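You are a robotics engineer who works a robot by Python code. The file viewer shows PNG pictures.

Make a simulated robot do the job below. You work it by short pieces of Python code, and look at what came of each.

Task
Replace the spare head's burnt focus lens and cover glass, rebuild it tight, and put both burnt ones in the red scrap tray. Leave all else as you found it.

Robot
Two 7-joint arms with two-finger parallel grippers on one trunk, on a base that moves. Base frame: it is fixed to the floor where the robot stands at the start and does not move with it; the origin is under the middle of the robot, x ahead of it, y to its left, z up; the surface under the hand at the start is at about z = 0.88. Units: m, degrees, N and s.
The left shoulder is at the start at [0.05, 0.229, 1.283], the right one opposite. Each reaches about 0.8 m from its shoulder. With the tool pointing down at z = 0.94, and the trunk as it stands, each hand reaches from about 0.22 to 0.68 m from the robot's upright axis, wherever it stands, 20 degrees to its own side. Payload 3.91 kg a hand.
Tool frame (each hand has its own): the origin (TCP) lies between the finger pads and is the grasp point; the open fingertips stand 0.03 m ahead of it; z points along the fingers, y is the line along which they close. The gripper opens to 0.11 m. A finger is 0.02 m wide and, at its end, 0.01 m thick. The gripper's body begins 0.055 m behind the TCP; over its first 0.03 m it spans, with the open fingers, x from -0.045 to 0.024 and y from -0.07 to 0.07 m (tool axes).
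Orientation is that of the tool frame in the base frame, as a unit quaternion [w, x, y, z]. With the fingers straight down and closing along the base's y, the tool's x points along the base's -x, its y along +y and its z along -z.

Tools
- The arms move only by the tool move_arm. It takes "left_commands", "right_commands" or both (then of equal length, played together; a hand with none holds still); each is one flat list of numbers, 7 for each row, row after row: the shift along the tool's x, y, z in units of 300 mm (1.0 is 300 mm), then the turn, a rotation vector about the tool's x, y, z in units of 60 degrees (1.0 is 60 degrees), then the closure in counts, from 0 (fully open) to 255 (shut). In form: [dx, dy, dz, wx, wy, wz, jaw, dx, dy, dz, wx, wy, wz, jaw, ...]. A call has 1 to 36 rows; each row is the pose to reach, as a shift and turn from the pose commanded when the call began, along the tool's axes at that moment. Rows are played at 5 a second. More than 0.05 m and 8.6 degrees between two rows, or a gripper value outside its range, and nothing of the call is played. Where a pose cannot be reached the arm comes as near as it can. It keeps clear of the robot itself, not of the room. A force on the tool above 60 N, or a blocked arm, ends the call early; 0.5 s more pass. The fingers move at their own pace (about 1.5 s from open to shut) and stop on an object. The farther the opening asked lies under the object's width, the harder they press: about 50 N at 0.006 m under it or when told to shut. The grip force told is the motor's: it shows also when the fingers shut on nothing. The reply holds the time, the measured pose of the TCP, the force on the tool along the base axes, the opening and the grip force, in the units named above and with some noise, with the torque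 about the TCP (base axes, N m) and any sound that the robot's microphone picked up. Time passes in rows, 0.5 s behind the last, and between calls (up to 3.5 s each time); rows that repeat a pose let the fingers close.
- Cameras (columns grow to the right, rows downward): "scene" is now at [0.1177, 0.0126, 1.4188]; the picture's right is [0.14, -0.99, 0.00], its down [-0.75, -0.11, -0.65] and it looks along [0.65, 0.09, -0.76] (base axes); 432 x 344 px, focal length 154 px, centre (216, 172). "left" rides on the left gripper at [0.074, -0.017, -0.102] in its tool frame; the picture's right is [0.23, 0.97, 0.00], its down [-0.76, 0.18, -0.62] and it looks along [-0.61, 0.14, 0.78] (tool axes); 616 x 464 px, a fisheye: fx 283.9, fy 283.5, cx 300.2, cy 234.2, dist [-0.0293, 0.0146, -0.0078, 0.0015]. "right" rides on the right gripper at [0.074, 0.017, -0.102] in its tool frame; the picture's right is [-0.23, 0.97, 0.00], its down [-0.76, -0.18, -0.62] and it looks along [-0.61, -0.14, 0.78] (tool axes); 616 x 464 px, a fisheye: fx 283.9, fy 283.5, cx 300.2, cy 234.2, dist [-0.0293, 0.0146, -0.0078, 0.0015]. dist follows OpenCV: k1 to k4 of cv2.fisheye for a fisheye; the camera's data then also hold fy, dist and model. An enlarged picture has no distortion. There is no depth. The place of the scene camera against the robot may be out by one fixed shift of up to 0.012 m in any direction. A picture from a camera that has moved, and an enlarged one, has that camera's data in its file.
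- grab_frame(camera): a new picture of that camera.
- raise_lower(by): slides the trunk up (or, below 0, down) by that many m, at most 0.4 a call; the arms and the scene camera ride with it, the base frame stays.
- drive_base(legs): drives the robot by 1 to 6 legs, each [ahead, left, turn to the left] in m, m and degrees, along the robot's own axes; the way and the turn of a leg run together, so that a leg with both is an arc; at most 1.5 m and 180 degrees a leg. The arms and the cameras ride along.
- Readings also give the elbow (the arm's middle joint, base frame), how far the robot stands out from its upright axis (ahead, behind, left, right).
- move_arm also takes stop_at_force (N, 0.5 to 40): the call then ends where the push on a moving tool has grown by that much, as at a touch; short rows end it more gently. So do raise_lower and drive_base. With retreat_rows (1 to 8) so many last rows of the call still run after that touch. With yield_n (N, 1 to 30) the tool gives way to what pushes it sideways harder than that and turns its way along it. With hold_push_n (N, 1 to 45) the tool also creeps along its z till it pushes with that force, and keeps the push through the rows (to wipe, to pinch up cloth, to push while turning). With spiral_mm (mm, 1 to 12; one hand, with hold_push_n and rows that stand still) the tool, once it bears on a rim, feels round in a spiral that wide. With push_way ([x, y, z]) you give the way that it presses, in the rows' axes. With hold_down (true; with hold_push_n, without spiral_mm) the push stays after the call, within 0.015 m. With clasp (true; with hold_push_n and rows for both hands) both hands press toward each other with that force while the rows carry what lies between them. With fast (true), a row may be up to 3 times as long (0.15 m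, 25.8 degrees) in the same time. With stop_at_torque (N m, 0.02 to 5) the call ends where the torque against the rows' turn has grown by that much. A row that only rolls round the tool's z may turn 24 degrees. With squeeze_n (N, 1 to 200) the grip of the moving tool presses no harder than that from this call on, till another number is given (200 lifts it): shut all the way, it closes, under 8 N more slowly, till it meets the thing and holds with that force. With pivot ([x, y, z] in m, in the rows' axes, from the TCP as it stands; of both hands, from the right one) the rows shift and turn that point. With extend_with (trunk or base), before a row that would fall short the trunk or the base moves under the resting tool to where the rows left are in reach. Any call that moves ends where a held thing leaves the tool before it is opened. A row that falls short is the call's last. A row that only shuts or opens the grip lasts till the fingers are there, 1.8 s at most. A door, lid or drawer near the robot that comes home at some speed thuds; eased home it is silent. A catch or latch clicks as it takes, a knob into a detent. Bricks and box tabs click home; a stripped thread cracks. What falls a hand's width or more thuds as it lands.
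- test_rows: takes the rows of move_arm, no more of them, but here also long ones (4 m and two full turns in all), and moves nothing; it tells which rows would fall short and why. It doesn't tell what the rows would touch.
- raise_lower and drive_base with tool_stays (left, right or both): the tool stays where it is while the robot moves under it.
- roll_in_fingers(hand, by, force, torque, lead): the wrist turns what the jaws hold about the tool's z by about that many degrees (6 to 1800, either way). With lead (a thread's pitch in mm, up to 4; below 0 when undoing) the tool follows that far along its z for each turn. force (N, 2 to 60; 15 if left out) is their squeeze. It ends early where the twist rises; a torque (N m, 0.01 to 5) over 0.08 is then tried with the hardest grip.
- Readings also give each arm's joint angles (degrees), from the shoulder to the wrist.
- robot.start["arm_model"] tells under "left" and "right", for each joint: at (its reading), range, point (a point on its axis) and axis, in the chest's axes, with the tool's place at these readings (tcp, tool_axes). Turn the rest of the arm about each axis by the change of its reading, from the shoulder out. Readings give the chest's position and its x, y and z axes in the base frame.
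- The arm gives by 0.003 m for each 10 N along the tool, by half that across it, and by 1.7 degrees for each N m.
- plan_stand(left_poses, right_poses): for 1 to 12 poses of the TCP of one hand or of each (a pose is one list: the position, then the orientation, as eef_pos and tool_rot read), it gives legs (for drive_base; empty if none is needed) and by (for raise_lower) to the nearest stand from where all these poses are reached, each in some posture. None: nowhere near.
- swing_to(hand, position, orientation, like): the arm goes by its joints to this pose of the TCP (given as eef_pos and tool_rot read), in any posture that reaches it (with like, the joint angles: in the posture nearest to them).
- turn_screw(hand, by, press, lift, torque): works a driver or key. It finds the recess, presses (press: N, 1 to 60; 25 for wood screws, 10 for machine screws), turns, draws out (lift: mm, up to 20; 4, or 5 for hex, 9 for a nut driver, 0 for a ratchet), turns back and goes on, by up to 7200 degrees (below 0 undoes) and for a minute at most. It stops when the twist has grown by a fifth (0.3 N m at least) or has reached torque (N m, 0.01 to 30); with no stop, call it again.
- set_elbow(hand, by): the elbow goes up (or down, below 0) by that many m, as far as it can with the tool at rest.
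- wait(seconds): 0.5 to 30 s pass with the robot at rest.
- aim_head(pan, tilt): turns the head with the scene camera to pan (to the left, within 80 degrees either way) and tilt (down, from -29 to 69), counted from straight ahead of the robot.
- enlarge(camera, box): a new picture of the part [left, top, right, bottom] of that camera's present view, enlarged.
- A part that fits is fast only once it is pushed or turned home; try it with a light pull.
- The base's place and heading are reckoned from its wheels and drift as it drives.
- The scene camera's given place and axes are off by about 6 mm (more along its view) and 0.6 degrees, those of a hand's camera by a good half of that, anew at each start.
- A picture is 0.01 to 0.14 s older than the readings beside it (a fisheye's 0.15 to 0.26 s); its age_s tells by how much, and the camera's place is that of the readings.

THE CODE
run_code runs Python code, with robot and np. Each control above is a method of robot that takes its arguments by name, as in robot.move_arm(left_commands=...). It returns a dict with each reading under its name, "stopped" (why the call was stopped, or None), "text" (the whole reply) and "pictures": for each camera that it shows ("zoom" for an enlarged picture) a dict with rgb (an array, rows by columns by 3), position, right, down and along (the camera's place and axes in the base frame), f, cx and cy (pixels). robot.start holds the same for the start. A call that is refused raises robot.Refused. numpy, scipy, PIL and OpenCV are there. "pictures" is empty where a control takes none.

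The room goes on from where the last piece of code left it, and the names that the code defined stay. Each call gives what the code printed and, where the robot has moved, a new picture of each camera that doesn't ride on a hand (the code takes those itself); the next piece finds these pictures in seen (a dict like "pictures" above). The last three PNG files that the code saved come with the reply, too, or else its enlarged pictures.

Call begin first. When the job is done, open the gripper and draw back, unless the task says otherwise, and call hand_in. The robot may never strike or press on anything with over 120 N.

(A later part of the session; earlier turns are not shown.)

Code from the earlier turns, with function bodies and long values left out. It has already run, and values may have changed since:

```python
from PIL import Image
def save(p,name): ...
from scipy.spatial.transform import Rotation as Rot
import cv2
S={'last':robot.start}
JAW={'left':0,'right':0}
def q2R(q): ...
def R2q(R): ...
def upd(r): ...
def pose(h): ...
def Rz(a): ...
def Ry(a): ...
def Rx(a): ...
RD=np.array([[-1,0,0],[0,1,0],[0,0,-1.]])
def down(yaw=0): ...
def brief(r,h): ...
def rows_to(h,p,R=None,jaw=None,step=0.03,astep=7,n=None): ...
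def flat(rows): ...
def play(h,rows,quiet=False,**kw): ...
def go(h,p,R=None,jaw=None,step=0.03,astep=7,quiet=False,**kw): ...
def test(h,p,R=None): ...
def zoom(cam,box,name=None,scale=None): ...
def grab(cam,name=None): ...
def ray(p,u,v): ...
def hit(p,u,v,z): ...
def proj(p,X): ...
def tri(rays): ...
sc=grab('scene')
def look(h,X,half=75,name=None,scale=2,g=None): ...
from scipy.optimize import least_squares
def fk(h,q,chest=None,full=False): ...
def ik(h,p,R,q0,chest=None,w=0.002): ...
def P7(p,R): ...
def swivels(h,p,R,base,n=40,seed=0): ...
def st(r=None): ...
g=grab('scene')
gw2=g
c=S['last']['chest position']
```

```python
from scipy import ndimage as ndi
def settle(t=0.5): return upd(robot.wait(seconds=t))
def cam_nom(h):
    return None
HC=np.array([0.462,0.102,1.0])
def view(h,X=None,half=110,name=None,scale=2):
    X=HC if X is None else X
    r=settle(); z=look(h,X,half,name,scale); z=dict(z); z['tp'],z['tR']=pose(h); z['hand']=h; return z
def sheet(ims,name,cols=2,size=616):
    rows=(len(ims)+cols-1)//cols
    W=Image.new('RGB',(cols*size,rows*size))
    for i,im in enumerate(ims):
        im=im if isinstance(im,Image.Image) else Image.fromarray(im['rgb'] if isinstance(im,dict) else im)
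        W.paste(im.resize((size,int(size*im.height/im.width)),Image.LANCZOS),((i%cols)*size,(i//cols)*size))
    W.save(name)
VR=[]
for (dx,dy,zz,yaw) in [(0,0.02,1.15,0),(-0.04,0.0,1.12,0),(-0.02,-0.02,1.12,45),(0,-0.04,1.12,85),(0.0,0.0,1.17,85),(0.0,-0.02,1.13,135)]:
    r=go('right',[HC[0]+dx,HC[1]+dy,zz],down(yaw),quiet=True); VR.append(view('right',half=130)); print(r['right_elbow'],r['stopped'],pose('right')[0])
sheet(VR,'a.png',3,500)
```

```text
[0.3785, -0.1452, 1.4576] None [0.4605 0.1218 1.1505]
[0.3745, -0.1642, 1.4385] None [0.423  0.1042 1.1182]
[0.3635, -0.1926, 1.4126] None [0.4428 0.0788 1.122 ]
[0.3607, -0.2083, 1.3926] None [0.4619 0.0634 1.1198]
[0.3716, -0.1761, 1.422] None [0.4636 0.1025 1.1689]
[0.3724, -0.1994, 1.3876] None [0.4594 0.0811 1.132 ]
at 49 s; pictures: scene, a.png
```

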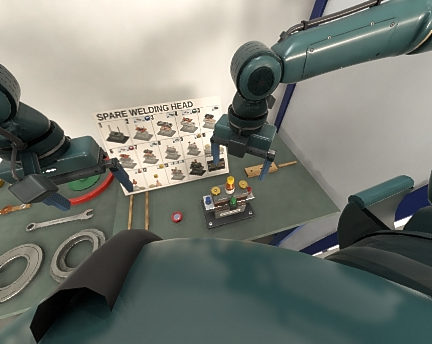

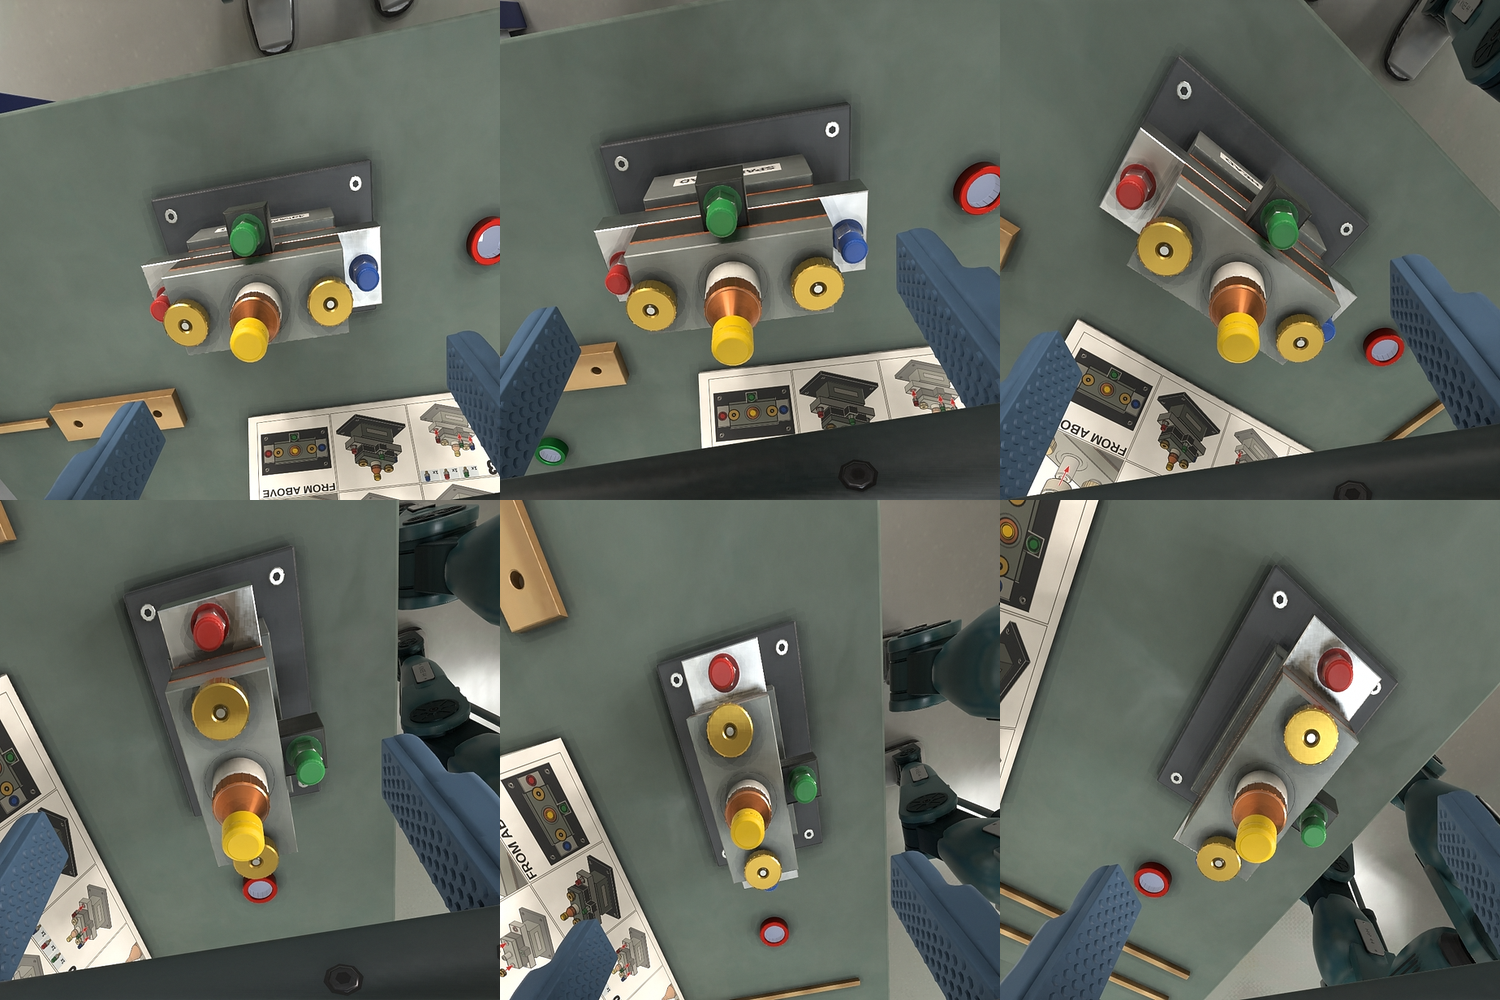

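```python
for (dx,dy,zz,yaw) in [(-0.02,0.02,1.13,-40),(0,0.03,1.13,-85),(-0.06,0.02,1.17,-10),(0.02,0.0,1.12,-5)]:
    r=go('right',[HC[0]+dx,HC[1]+dy,zz],down(yaw),quiet=True); VR.append(view('right',half=130)); print(r['right_elbow'],r['stopped'],pose('right')[0])
k=616/500
P0={}
for n,obs in dict(studR={0:(186,325),1:(151,307),2:(165,249),3:(219,212)},studL={0:(330,303),1:(318,288),2:(300,342),4:(263,373)},scrFR={0:(170,216),1:(121,163),3:(277,76)},scrFL={0:(355,183),1:(332,129),2:(346,229),4:(309,334)},scrBR={3:(148,112),4:(177,180),5:(280,99)}).items():
    X,e=tri([ray(VR[i],u*k,v*k) for i,(u,v) in obs.items()]); P0[n]=X; print(n,X,e)
P0['scrBL']=P0['scrBR']+P0['scrFL']-P0['scrFR']
def detect(z,n,X,dbg=None):
    u,v=proj(z,X)[0]; d=np.linalg.norm(X-z['position']); s=z['f']/np.dot(X-z['position'],z['along'])/1000  # px per mm
    w=int(9*s); u0,v0=int(u)-w,int(v)-w
    if u0<0 or v0<0 or u0+2*w>=z['rgb'].shape[1] or v0+2*w>=z['rgb'].shape[0]: return None
    c=z['rgb'][v0:v0+2*w,u0:u0+2*w]; c4=cv2.resize(c,None,fx=4,fy=4,interpolation=cv2.INTER_CUBIC).astype(float)
    mn=c4.min(2); mx=c4.max(2)
    if n.startswith('stud'): m=(mn>110)&(mx-mn<45); A=np.pi*1.8**2
    else: m=ndi.binary_fill_holes((mn>135)&(mx-mn<45)); A=np.pi*5**2
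    m=ndi.binary_opening(m,iterations=2)
    L,N=ndi.label(m); best=None
    for i in range(1,N+1):
        ys,xs=np.nonzero(L==i); a=len(xs)/16/s**2
        if xs.min()==0 or ys.min()==0 or xs.max()==m.shape[1]-1 or ys.max()==m.shape[0]-1: continue
        ev=np.linalg.eigvalsh(np.cov(xs,ys)); fill=len(xs)/(4*np.pi*np.sqrt(ev[0]*ev[1]))
        if 0.5<a/A<1.8 and fill>0.975 and ev[0]/ev[1]>0.4:
            best=((xs.mean()+0.5)/4-0.5+u0,(ys.mean()+0.5)/4-0.5+v0,a)
    if dbg is not None:
        im=c4.clip(0,255).astype('uint8').copy()
        if best: cv2.drawMarker(im,(int((best[0]-u0+0.5)*4),int((best[1]-v0+0.5)*4)),(255,0,0),cv2.MARKER_CROSS,12,1)
        dbg.append(Image.fromarray(im))
    return best
def detall(VV,name):
    obs=[];dbg=[]
    for i,z in enumerate(VV):
        for n,X in P0.items():
            d=[];b=detect(z,n,X,d); dbg.append(d[0] if d else Image.new('RGB',(10,10)))
            if b: obs.append((i,n,b[0],b[1]))
    sheet(dbg,name,12,110); return obs
OR=detall(VR,'a.png'); print(len(OR))
```

```text
[0.3814, -0.1313, 1.4615] None [0.444  0.1226 1.1295]
[0.3816, -0.1129, 1.4806] None [0.4608 0.1321 1.1287]
[0.3598, -0.161, 1.4564] None [0.4005 0.1228 1.169 ]
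[0.3916, -0.1606, 1.4218] None [0.4833 0.1022 1.1203]
studR [0.4569 0.0543 1.0257] [1.86, 1.99, 0.83, 2.99]
studL [0.4638 0.139  1.0271] [2.5, 1.35, 0.85, 2.97]
scrFR [0.4115 0.0282 0.8949] [1.27, 1.27, 2.42]
scrFL [0.4237 0.1729 0.8943] [1.77, 1.47, 0.72, 2.59]
scrBR [0.4992 0.0235 0.8863] [0.43, 0.13, 0.53]
34
at 62 s; pictures: scene, a.png
```

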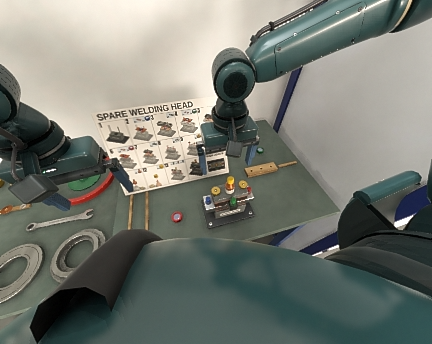

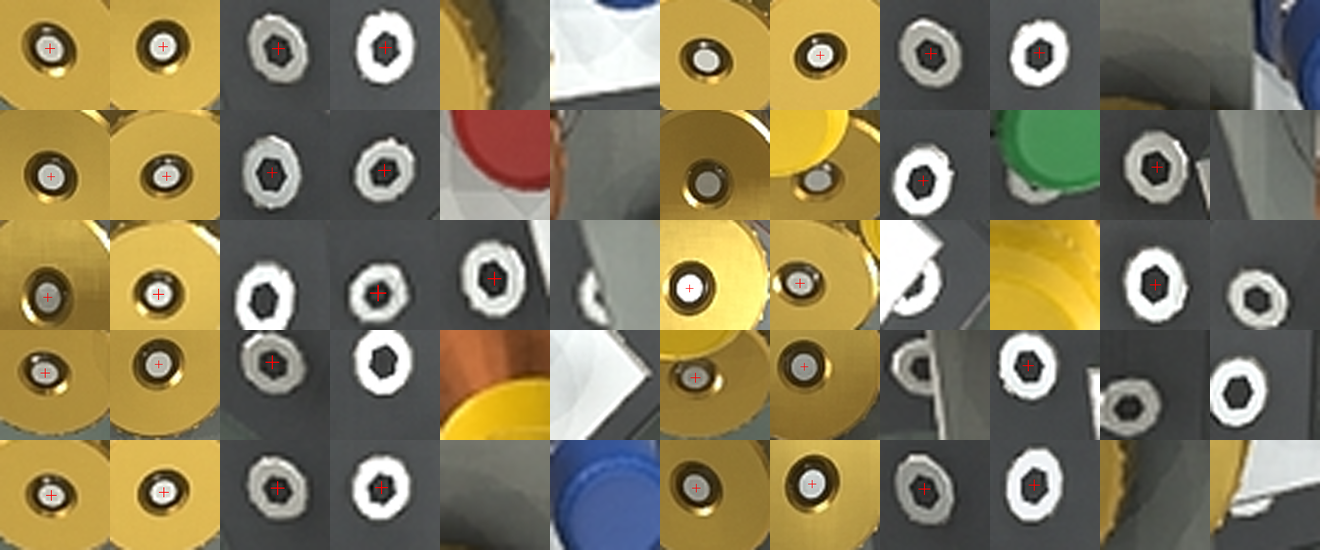

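```python
CAL={'left':np.zeros(7),'right':np.zeros(7)}
def corr(z,h=None,c=None):
    h=z['hand'] if h is None else h
    c=CAL[h] if c is None else c
    M=np.stack([z['right'],z['down'],z['along']],1)
    M2=M@Rot.from_rotvec(c[3:6]).as_matrix()
    o=dict(z); o['position']=np.array(z['position'])+M@c[:3]; o['right'],o['down'],o['along']=M2.T
    return o
def bundle(VV,obs,h,fixed=None):
    names=sorted({o[1] for o in obs if sum(p[1]==o[1] for p in obs)>=2})
    obs=[o for o in obs if o[1] in names]
    def f(x):
        c=np.r_[x[:6],0]; Z=[corr(z,h,c) for z in VV]; res=[]
        for i,n,u,v in obs:
            j=names.index(n); X=x[6+3*j:9+3*j]; z=Z[i]
            res+=list((proj(z,X)[0]-[u,v])*np.dot(X-z['position'],z['along'])/z['f']*1000)
        return np.r_[res,x[:3]/0.004*0.3,x[3:6]/0.007*0.3]
    s=least_squares(f,np.r_[np.zeros(6),np.concatenate([P0[n] for n in names])],x_scale=0.001)
    res=s.fun[:-6].reshape(-1,2); print('rms mm',np.sqrt((res**2).mean()),'cal',s.x[:3]*1000,np.degrees(s.x[3:6]))
    cov=np.linalg.inv(s.jac.T@s.jac)*0.3**2; sd=np.sqrt(np.diag(cov)); print('sd',sd[:3]*1000,np.degrees(sd[3:6]),sd[6:9]*1000)
    for i in range(len(VV)):
        m=[k for k,o in enumerate(obs) if o[0]==i]
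        if m: print(i,len(m),res[m].mean(0),res[m].std(0))
    P={n:s.x[6+3*j:9+3*j] for j,n in enumerate(names)}
    for n in P: print(n,P[n])
    return np.r_[s.x[:6],0],P
CAL['right'],PR=bundle(VR,OR,'right')
```

```text
rms mm 0.5645122490935547 cal [5.0547 1.2856 2.4314] [ 0.2917 -0.4555  0.1402]
sd [0.3198 2.3973 3.0575] [0.0906 0.082  0.1011] [0.3172 0.263  4.2162]
0 4 [-0.292   0.3559] [0.0988 0.0865]
1 3 [ 0.5576 -0.7661] [0.0247 0.1029]
2 4 [-0.2628 -0.3013] [0.2765 0.1844]
3 2 [-0.1124 -0.2888] [0.0807 0.0965]
4 4 [-0.3264 -0.6909] [0.245  0.1471]
5 3 [-0.4127  0.7763] [0.1659 0.06  ]
6 3 [-0.5853  1.0483] [0.1195 0.1759]
7 3 [-0.3253  0.1734] [0.0653 0.3137]
8 4 [ 0.3149 -0.0532] [0.1059 0.1167]
9 4 [ 1.2039 -0.0884] [0.1094 0.1474]
scrBR [0.496  0.0239 0.8887]
scrFL [0.4239 0.1749 0.8938]
scrFR [0.4111 0.031  0.8936]
studL [0.4637 0.1413 1.0275]
studR [0.4563 0.0574 1.0273]
at 62 s; pictures: none, as the robot has not moved
```

```python
P0.update(PR)
def locate(z,names=('studR','studL'),P=None):
    P=PR if P is None else P
    zc=corr(z); out=[]
    for n in names:
        b=detect(zc,n,P[n])
        if b: out.append((hit(zc,b[0],b[1],P[n][2])-P[n])[:2]*1000)
    return np.mean(out,0) if out else None
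for i in range(4):
    z=view('right',half=130); print(z['tp'],z['position'],z['along'],'err',locate(z))
Pc=np.array([0.45,0.10,1.125])
for d in [(0.02,0,0),(-0.02,0,0),(0,0.02,0),(0,-0.02,0),(0,0,0.02)]:
    go('right',Pc+d,down(-5),quiet=True); go('right',Pc,down(-5),quiet=True)
    z=view('right',half=130); print(d,(z['tp']-Pc)*1000,'err',locate(z),S['last']['right_joint angles'])
```

```text
[0.4833 0.1022 1.1203] [0.4128 0.1255 1.2235] [ 0.5891 -0.2001 -0.7829] err [-0.1306 -1.2599]
[0.4834 0.1022 1.1203] [0.4128 0.1255 1.2235] [ 0.589  -0.2001 -0.7829] err [-0.1491 -1.2467]
[0.4833 0.1022 1.1203] [0.4128 0.1255 1.2235] [ 0.589  -0.2001 -0.783 ] err [-0.1209 -1.2481]
[0.4833 0.1022 1.1203] [0.4128 0.1255 1.2235] [ 0.589  -0.2001 -0.783 ] err [-0.1182 -1.2479]
(0.02, 0, 0) [-0.7  0.8  2.4] err [-0.0334  0.0874] [128.3, 41.5, -123.4, 132.3, 107.7, -67.7, 84.4]
(-0.02, 0, 0) [-0.5  0.  -0.4] err [-1.0511  0.1606] [128.5, 41.3, -124.3, 132.4, 107.4, -67.0, 84.4]
(0, 0.02, 0) [ 0.5  2.6 -2.1] err [-1.1834 -0.4701] [127.7, 40.8, -123.7, 132.1, 107.1, -67.1, 84.8]
(0, -0.02, 0) [-0.4  1.2 -1.8] err [-0.1062  0.3426] [128.3, 41.5, -123.9, 132.3, 108.0, -67.3, 84.0]
(0, 0, 0.02) [-0.8 -1.6 -1.3] err [-0.0139 -0.9827] [128.8, 41.6, -124.5, 132.8, 107.3, -67.0, 84.3]
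at 73 s; pictures: scene, 134_zoom.png, 139_zoom.png, 144_zoom.png
```

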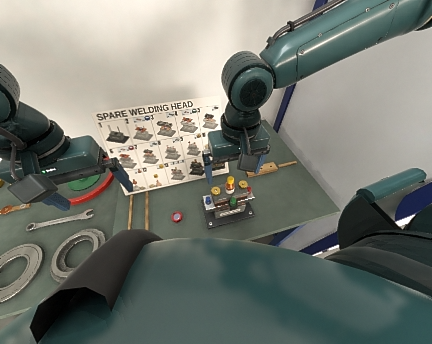

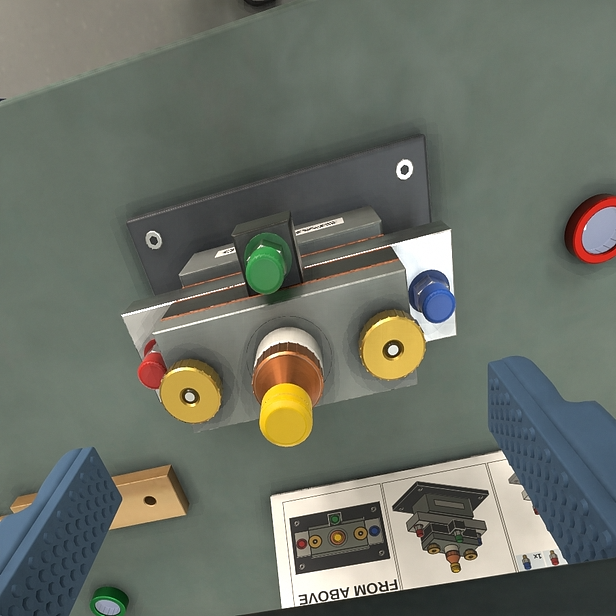

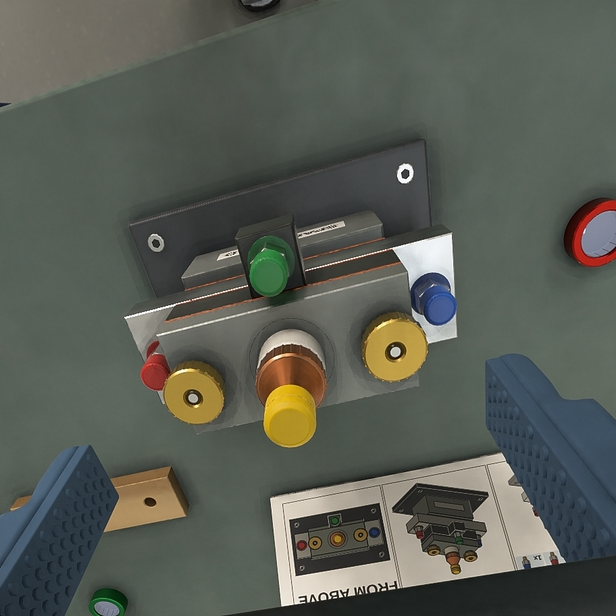

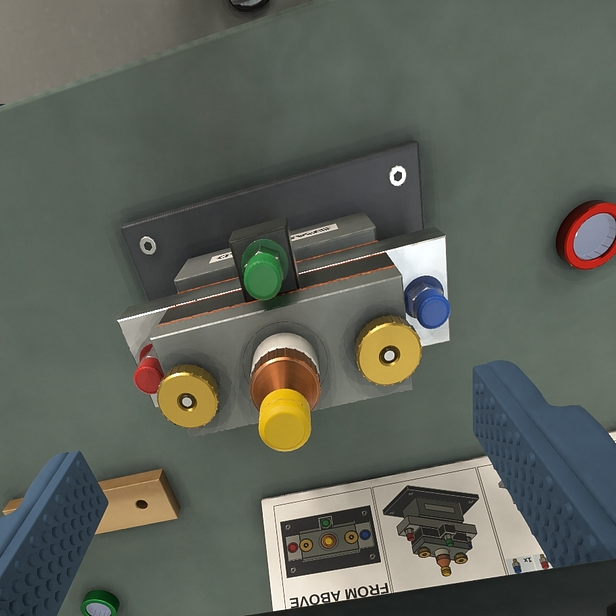

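```python
def rel(h,d,w=(0,0,0),jaw=None,n=None,quiet=True,R=None,hold=0,**kw):
    # shift d (m) and turn w (deg rotvec) in base axes, from the commanded pose
    R0=pose(h)[1] if R is None else R
    dt=R0.T@np.array(d,float); wt=R0.T@np.array(w,float)
    if n is None: n=max(1,int(np.ceil(np.linalg.norm(dt)/0.02)),int(np.ceil(np.linalg.norm(wt)/7)))
    j=JAW[h] if jaw is None else jaw
    rows=[list(dt*i/n/0.3)+list(wt*i/n/60)+[j] for i in range(1,n+1)]
    return play(h,rows+[rows[-1]]*hold,quiet,**kw)
def truexy():
    z=view('right',half=130); e=locate(z); return z['tp']*1000,(z['tp'][:2]*1000-e)
a0,t0=truexy()
for d in [(0.02,0,0),(-0.02,0,0),(0,0.02,0),(0,-0.02,0),(0,0,0.02)]:
    rel('right',d); rel('right',-np.array(d)); a,t=truexy(); print(d,'read',a-a0,'true',t-t0)
for d in [(0.001,0,0),(0.001,0,0),(-0.001,0,0),(-0.001,0,0),(0,0.001,0),(0,0.001,0),(0,-0.001,0),(0,-0.001,0),(0,0,0)]:
    rel('right',d); a,t=truexy(); print(d,'read',a-a0,'true',t-t0)
save(seen['scene'],'a.png')
```

```text
(0.02, 0, 0) read [ 0.3  0.5 -0.5] true [0.508  0.4379]
(-0.02, 0, 0) read [ 1.8  1.2 -2.2] true [2.1452 1.2413]
(0, 0.02, 0) read [ 1.8  1.6 -0.8] true [1.4422 1.4458]
(0, -0.02, 0) read [-0.1  1.3 -0.9] true [-0.9753 -0.1141]
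(0, 0, 0.02) read [ 0.   0.4 -1.2] true [ 0.0881 -0.8301]
(0.001, 0, 0) read [ 2.   0.4 -0.6] true [1.9681 0.3071]
(0.001, 0, 0) read [ 2.1  0.6 -1.5] true [2.0884 0.0246]
(-0.001, 0, 0) read [ 3.2  1.2 -2. ] true [2.3785 0.7015]
(-0.001, 0, 0) read [ 1.9  0.3 -1.8] true [ 1.0339 -0.2348]
(0, 0.001, 0) read [ 0.3  0.9 -2.5] true [-0.1317 -0.1879]
(0, 0.001, 0) read [ 0.   3.5 -2.1] true [0.7496 2.7359]
(0, -0.001, 0) read [ 2.   1.  -1.7] true [ 2.0506 -0.4597]
(0, -0.001, 0) read [ 1.   0.3 -2.8] true [1.2198 0.3699]
(0, 0, 0) read [ 1.   0.3 -2.8] true [1.3094 0.3726]
at 92 s; pictures: scene, a.png
```

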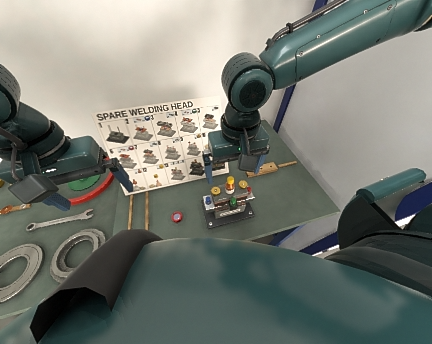

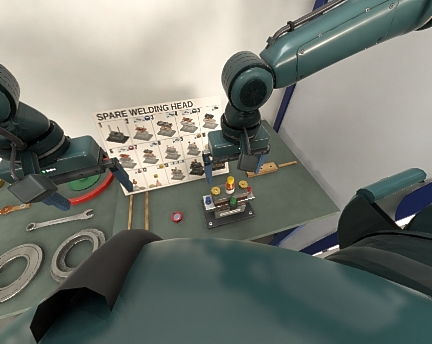

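```python
def goR(p,R=None,seg=0.05,**kw):
    p0,R0=pose('right'); p=np.array(p,float); R=R0 if R is None else R
    n=max(1,int(np.ceil(np.linalg.norm(p-p0)/seg))); w=Rot.from_matrix(R@R0.T).as_rotvec()
    for i in range(1,n+1):
        r=go('right',p0+(p-p0)*i/n,Rot.from_rotvec(w*i/n).as_matrix()@R0,quiet=True,**kw)
        e=r['right_elbow']
        if r['stopped'] or e[1]<-0.255 or 'out of reach' in r['text']:
            brief(r,'right'); print('elbow',e); raise RuntimeError('halt')
    print('R at',r['right_eef_pos'],'elbow',e,r['right_joint angles']); return r
goR([0.50,0.04,1.13],down(-5))
goR([0.55,-0.04,1.11],down(-5))
goR([0.62,-0.12,1.06],down(-5))
```

```text
R at [0.499, 0.0397, 1.1299] elbow [0.351, -0.2125, 1.3897] [125.9, 52.6, -123.5, 124.1, 105.7, -75.5, 68.6]
R at [0.5502, -0.0403, 1.1097] elbow [0.3327, -0.2416, 1.3549] [119.0, 60.8, -122.6, 111.5, 100.9, -78.9, 51.4]
R at [0.6184, -0.1209, 1.06] elbow [0.3514, -0.2328, 1.3297] [108.9, 58.5, -122.6, 89.5, 100.1, -74.4, 32.5]
at 98 s; pictures: scene
```

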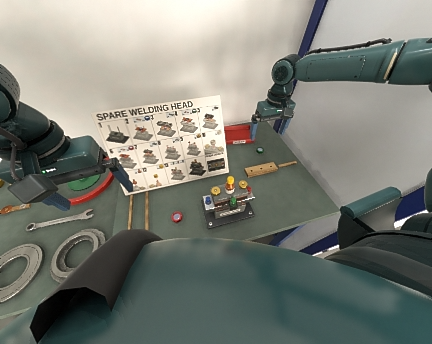

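```python
GL=np.array([0.678,-0.168,0.893])
g1=view('right',GL,45)
goR([0.66,-0.16,1.0],down(-5))
g2=view('right',GL,55)
g3=view('right',np.array([0.80,-0.11,0.89]),150)
sheet([g1,g2,g3],'a.png',3,616)
```

```text
R at [0.6604, -0.1597, 0.9989] elbow [0.3851, -0.2113, 1.2989] [97.5, 52.2, -121.6, 70.6, 103.7, -67.3, 20.2]
at 101 s; pictures: scene, a.png
```

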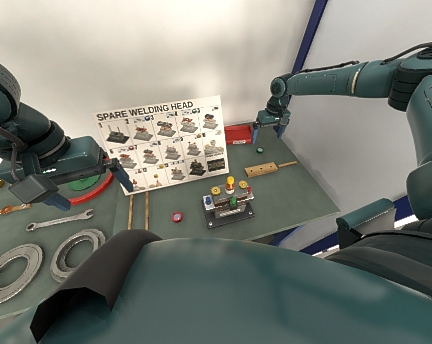

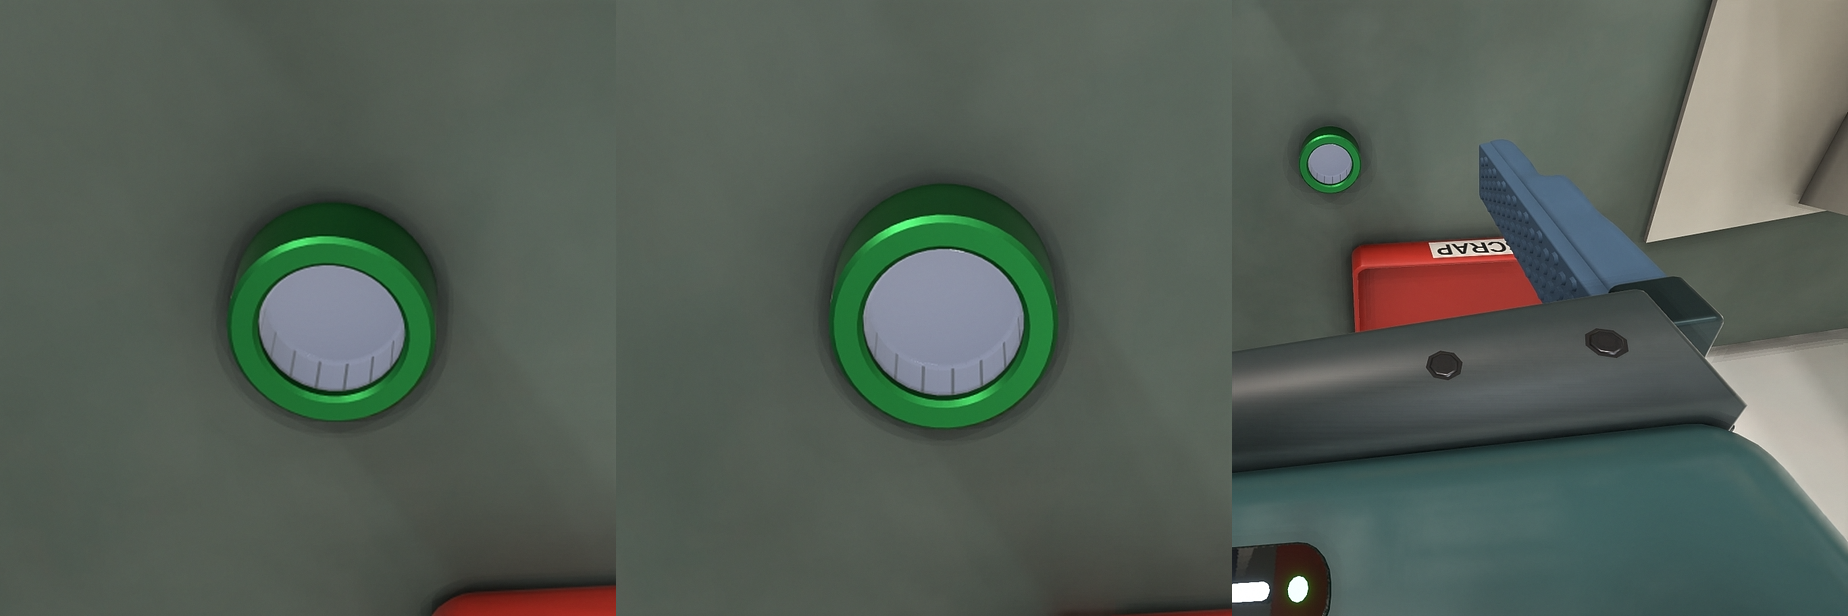

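```python
for g,(u,v) in [(g1,(332,328)),(g2,(328,322))]: print(hit(corr(g),u,v,0.895), 2*105/g['f']*np.dot(GL-g['position'],g['along']))
VL=[]
go('left',[0.44,0.25,1.15],down(0),quiet=True)
for (dx,dy,zz,yaw,tilt) in [(-0.01,0.03,1.14,0,0),(-0.04,0.0,1.12,0,0),(-0.03,0.02,1.12,-40,0),(0.0,0.0,1.15,-60,0),(-0.02,-0.01,1.12,45,0),(0,-0.02,1.12,85,0),(0.0,0.01,1.17,85,0),(0.0,0.0,1.13,130,0),(0.0,0.02,1.13,165,0),(0.0,0.02,1.13,60,0)]:
    r=go('left',[HC[0]+dx,HC[1]+dy,zz],down(yaw),quiet=True); VL.append(view('left',half=130)); print(r['left_elbow'],r['stopped'],pose('left')[0],r['left_joint angles'])
OL=detall(VL,'a.png')
CAL['left'],PL=bundle(VL,OL,'left')
```

```text
[ 0.6792 -0.1634  0.895 ] 0.034555167405405415
[ 0.6794 -0.1622  0.895 ] 0.03142623011363638
[0.4524, 0.4187, 1.4203] None [0.4518 0.1354 1.1391] [117.6, -7.5, -105.5, 94.5, -62.3, 70.9, -87.1]
[0.4433, 0.3834, 1.4119] None [0.42   0.1018 1.1194] [116.9, -14.6, -105.2, 93.0, -63.6, 68.4, -81.4]
[0.4605, 0.4086, 1.3904] None [0.4338 0.1222 1.1188] [112.0, -9.3, -102.6, 95.5, -68.8, 72.6, -121.5]
[0.46, 0.398, 1.387] None [0.4606 0.1006 1.1487] [110.6, -11.9, -98.2, 84.8, -68.3, 80.4, -147.2]
[0.4311, 0.3699, 1.4295] None [0.4421 0.0935 1.1221] [121.5, -17.3, -110.5, 87.2, -54.9, 65.4, -44.5]
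[0.4328, 0.3629, 1.4183] None [0.4638 0.0811 1.1203] [119.9, -19.1, -112.0, 81.2, -54.0, 66.2, -8.6]
[0.4289, 0.4009, 1.4517] None [0.4603 0.1137 1.1688] [125.2, -11.7, -108.0, 87.6, -52.0, 70.1, -8.8]
[0.4191, 0.3701, 1.4457] None [0.4632 0.1004 1.1299] [125.6, -17.5, -115.1, 85.0, -47.8, 63.2, 33.5]
[0.4095, 0.3814, 1.4645] None [0.4621 0.1222 1.1313] [129.9, -15.3, -118.3, 90.7, -44.1, 58.5, 66.9]
[0.4517, 0.4082, 1.4051] None [0.461  0.1225 1.13  ] [115.1, -9.5, -105.5, 90.5, -63.9, 71.7, -28.2]
rms mm 0.36629803902766933 cal [-3.2072 -3.9962 -0.8786] [-0.4997 -0.3285  0.18  ]
sd [0.7205 2.4914 3.1139] [0.1992 0.1897 0.1502] [0.4419 0.401  4.3509]
0 3 [-0.5181 -0.0219] [0.0797 0.0451]
1 3 [-0.4183 -0.302 ] [0.496 0.251]
2 3 [ 0.2902 -0.1195] [0.112  0.0349]
3 2 [ 0.0272 -0.2294] [0.0972 0.0272]
4 2 [0.092  0.2814] [0.0676 0.1642]
5 1 [0.091 0.157] [0. 0.]
6 3 [0.3066 0.4559] [0.2718 0.2511]
7 1 [-0.2386 -0.1982] [0. 0.]
8 2 [ 0.5722 -0.4338] [0.0473 0.0172]
9 3 [-0.0781  0.2482] [0.0794 0.2639]
scrFL [0.4236 0.1724 0.8934]
scrFR [0.4107 0.03   0.8782]
studL [0.4636 0.1397 1.0199]
studR [0.4564 0.0561 1.0202]
at 125 s; pictures: scene, a.png
```

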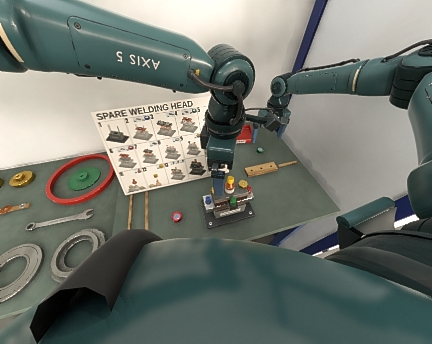

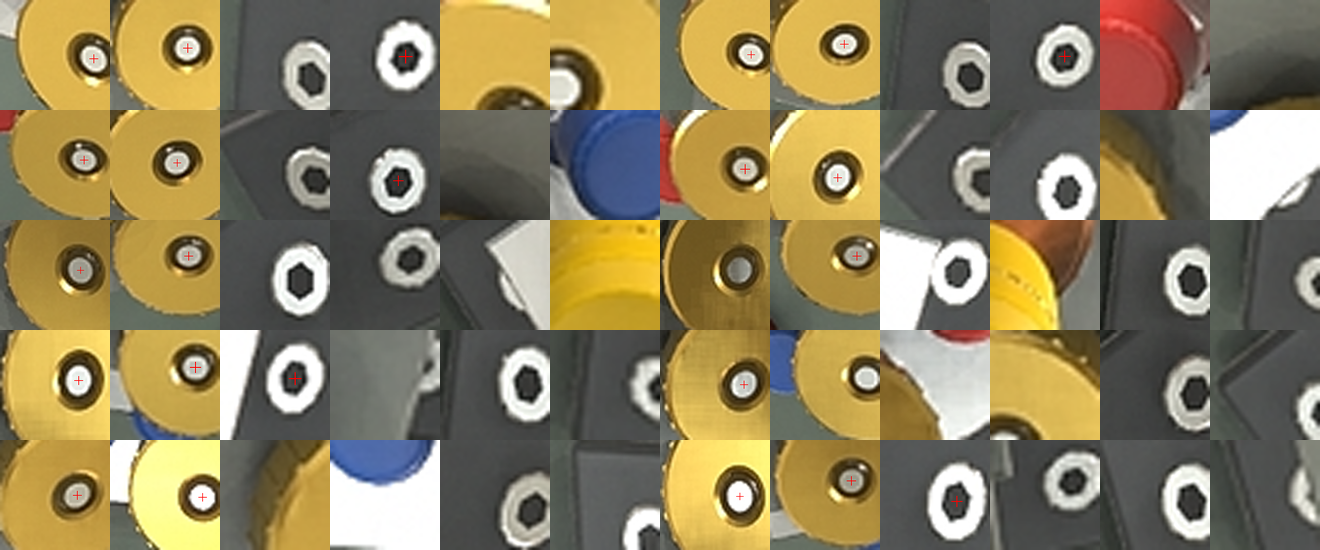

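```python
Rt=Rz(-50)@Ry(-45)@RD
print(Rt)
go('left',[0.42,0.20,1.13],down(-30),quiet=True)
test('left',[0.415,0.225,1.05],Rt)
```

```text
[[-0.4545  0.766   0.4545]
 [ 0.5417  0.6428 -0.5417]
 [-0.7071  0.     -0.7071]]
every row is in reach
at 128 s; pictures: scene
```

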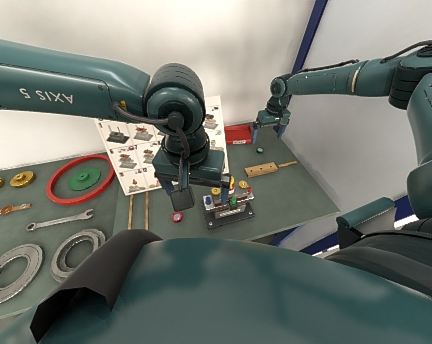

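```python
go('left',[0.415,0.225,1.08],Rt); go('left',[0.415,0.225,1.04],Rt)
VL.append(view('left',np.array([0.46,0.10,0.97]),130))
sv1=view('left',np.array([0.46,0.11,1.01]),62,'a.png',2)
sheet([VL[-1]],'b.png',1,900)
```

```text
left t 129.9 p [0.4155, 0.2226, 1.0785] z [ 0.459 -0.537 -0.708] y [0.765 0.644 0.008] F [-0.1, -0.6, 0.5] T [0.01, 0.0, 0.06] w 0.1098 gf 0.0 stop None
   >> left joints allow a turn about the tool's z of: [0.0, 0.0]
left t 130.7 p [0.4138, 0.2267, 1.0394] z [ 0.458 -0.543 -0.704] y [0.764 0.645 0.   ] F [-0.3, 0.1, 0.5] T [0.02, -0.02, 0.02] w 0.1098 gf 0.2 stop None
   >> left joints allow a turn about the tool's z of: [100.0, -310.0]
at 132 s; pictures: scene, a.png, b.png
```

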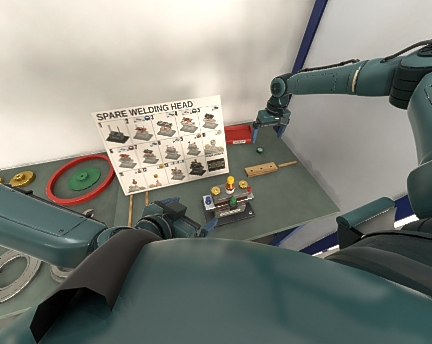

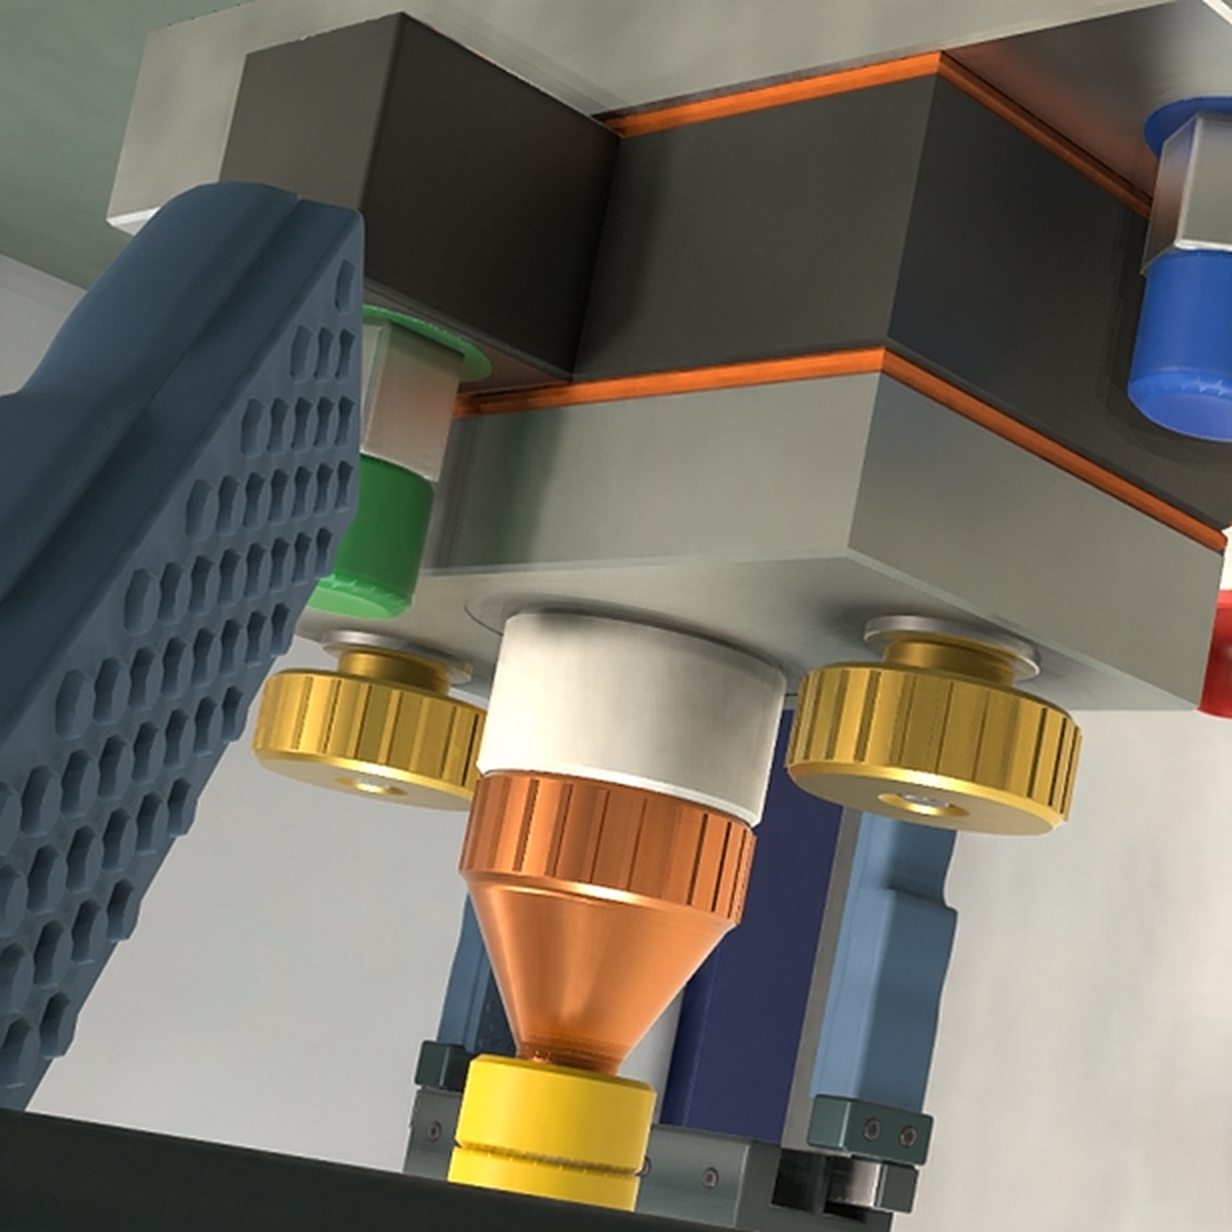

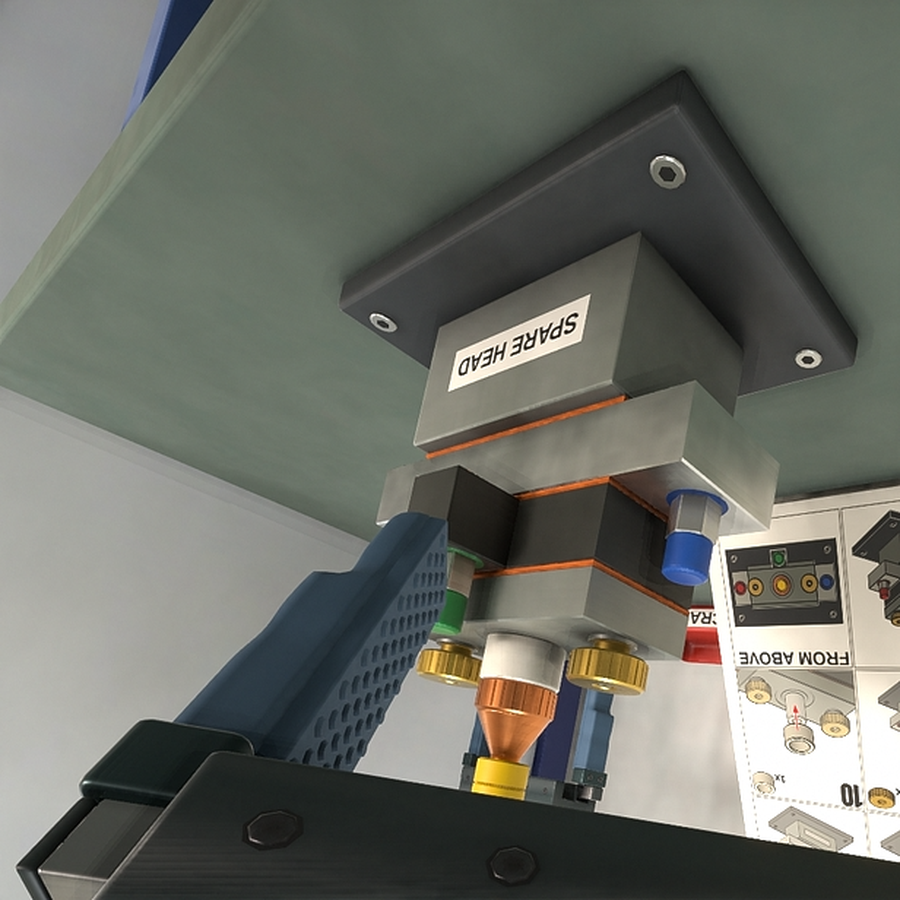

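```python
P0.update(PL); P0['scrFR']=PR['scrFR']; P0['scrFL']=PR['scrFL']; P0['scrBR']=PR['scrBR']; P0['scrBL']=P0['scrBR']+P0['scrFL']-P0['scrFR']
for n in P0:
    if n.startswith('scr'): P0[n]=np.r_[P0[n][:2],0.887]
OL=detall([corr(z) for z in VL[:-1]],'a.png')
k=616/900; iv=len(VL)-1
OL+=[(iv,'scrFL',668*k-.2,172*k-.2),(iv,'scrFR',383*k-.2,322*k-.2),(iv,'scrBL',809*k-.2,358*k-.2)]
for n in P0:
    if n.startswith('scr'): P0[n]=np.r_[P0[n][:2],0.893]
P0['studL']=PR['studL'];P0['studR']=PR['studR']
OR=detall([corr(z) for z in VR],'b.png')
VA=VR+VL; OA=OR+[(i+len(VR),n,u,v) for i,n,u,v in OL]
def hpts(g):
    cx,cy,yaw,zs,a,b,s,zt=g; R=Rz(yaw); c=np.array([cx,cy,0])
    L=dict(studL=[0,s,zt],studR=[0,-s,zt],scrFL=[-a,b,zs],scrFR=[-a,-b,zs],scrBL=[a,b,zs],scrBR=[a,-b,zs])
    return {n:c+R@np.array(v) for n,v in L.items()}
def f(x):
    cal={'right':np.r_[x[:6],0],'left':np.r_[x[6:12],0]}; P=hpts(x[12:20]); res=[]; Z=[]
    for i,z in enumerate(VA):
        zc=corr(z,z['hand'],cal[z['hand']]); zc['position']=zc['position']+x[20+3*i:23+3*i]; Z.append(zc)
    for i,n,u,v in OA:
        z=Z[i]; X=P[n]; res+=list((proj(z,X)[0]-[u,v])*np.dot(X-z['position'],z['along'])/z['f']*1000/0.15)
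    return np.r_[res,x[:3]/0.004,x[3:6]/0.007,x[6:9]/0.004,x[9:12]/0.007,x[20:]/0.0005]
x0=np.r_[CAL['right'][:6],CAL['left'][:6],0.46,0.099,-5,0.89,0.042,0.072,0.042,1.024,np.zeros(3*len(VA))]
xs=np.ones(len(x0))*0.001; xs[14]=0.1
s=least_squares(f,x0,x_scale=xs,loss='soft_l1',f_scale=2)
n=2*len(OA); print('rms',np.sqrt((s.fun[:n]**2).mean())*0.15,'view sd',s.x[20:].reshape(-1,3).std(0)*1000)
sd=np.sqrt(np.diag(np.linalg.inv(s.jac.T@s.jac)))
print(s.x[:3]*1000,np.degrees(s.x[3:6]),s.x[6:9]*1000,np.degrees(s.x[9:12])); print(s.x[12:20],sd[12:20]*1000); print(sd[:12]*1000)
CAL={'right':np.r_[s.x[:6],0],'left':np.r_[s.x[6:12],0]}; G=s.x[12:20].copy(); PH=hpts(G); print(PH)
print(s.x[20:].reshape(-1,3)*1000)
```

```text
rms 0.10507399999422942 view sd [0.3463 0.8481 0.3849]
[ 3.7719 -1.1309  5.8003] [ 0.1094 -0.1825 -0.1126] [-2.5607  0.5297 -3.89  ] [-0.2275 -0.3955 -0.0723]
[ 0.46    0.0986 -4.6668  0.8931  0.0418  0.0715  0.0417  1.0258] [  0.1418   0.1741 131.7054   0.8303   0.1793   0.2976   0.1796   0.8707]
[0.3232 0.732  1.2862 0.9275 1.4902 1.8155 0.2968 0.7521 1.2484 0.8176
 1.4971 1.7623]
{'studL': array([0.4634, 0.1402, 1.0258]), 'studR': array([0.4566, 0.057 , 1.0258]), 'scrFL': array([0.4242, 0.1733, 0.8931]), 'scrFR': array([0.4125, 0.0308, 0.8931]), 'scrBL': array([0.5075, 0.1665, 0.8931]), 'scrBR': array([0.4958, 0.024 , 0.8931])}
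[[-0.0332 -0.6948  0.0509]
 [-0.1324  0.2932 -0.2865]
 [ 0.1144 -0.5362 -0.9194]
 [ 0.1568 -0.805   0.169 ]
 [-0.3724 -1.958   0.0311]
 [-0.3036 -0.4276  0.6588]
 [ 0.5125 -1.6792  0.2798]
 [ 0.1102 -0.9729  0.1686]
 [ 0.329  -0.3132 -0.1564]
 [ 0.1646  1.1369 -0.2081]
 [-0.183   0.0188 -0.2522]
 [-0.7847 -0.2974  0.5645]
 [-0.1305  0.9889 -0.1558]
 [-0.3194  1.0289 -0.0599]
 [ 0.2902  0.7231 -0.2489]
 [ 0.1686  0.4637  0.4993]
 [-0.6379  0.933   0.0937]
 [ 0.3624  0.7059 -0.7597]
 [ 0.5255  0.0176 -0.2343]
 [ 0.2594  0.482   0.3043]
 [-0.2454 -0.0945  0.2989]]
at 132 s; pictures: a.png, b.png
```

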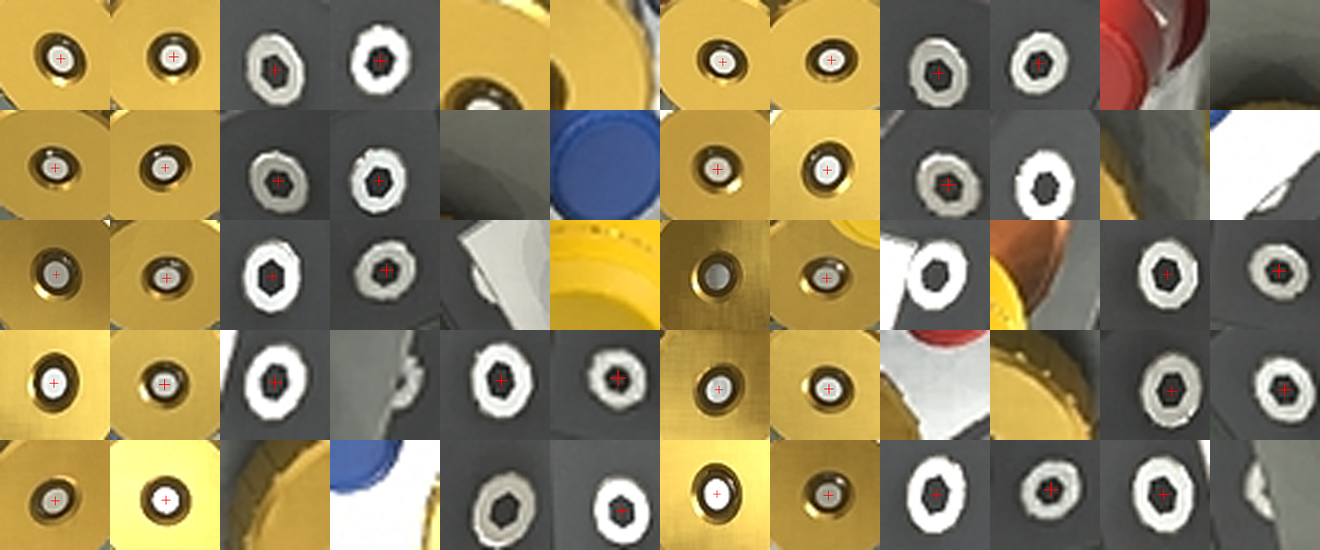

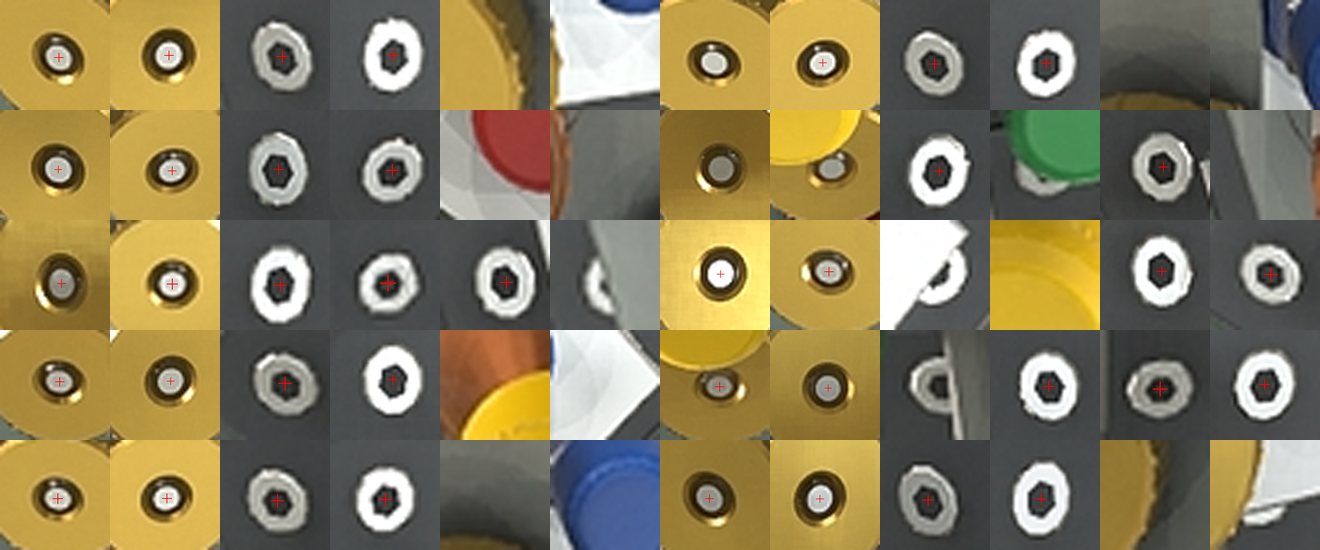

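```python
HY=G[2]; RH=Rz(HY); C0=np.array([G[0],G[1],0])
def H(x,y,z): return C0+RH@np.array([x,y,z])
def toH(X): return RH.T@(np.array(X)-C0)
VS=s.x[20:].reshape(-1,3).copy()
def va(i):
    z=corr(VA[i]); z['position']=z['position']+VS[i]; return z
sv=corr(sv1); sv['position']=sv['position']+VS[-1]
Image.fromarray(VA[11]['rgb']).resize((1232,1232),Image.LANCZOS).save('a.png')
Image.fromarray(VA[3]['rgb']).resize((1232,1232),Image.LANCZOS).save('b.png')
```

```text
at 132 s; pictures: a.png, b.png
```

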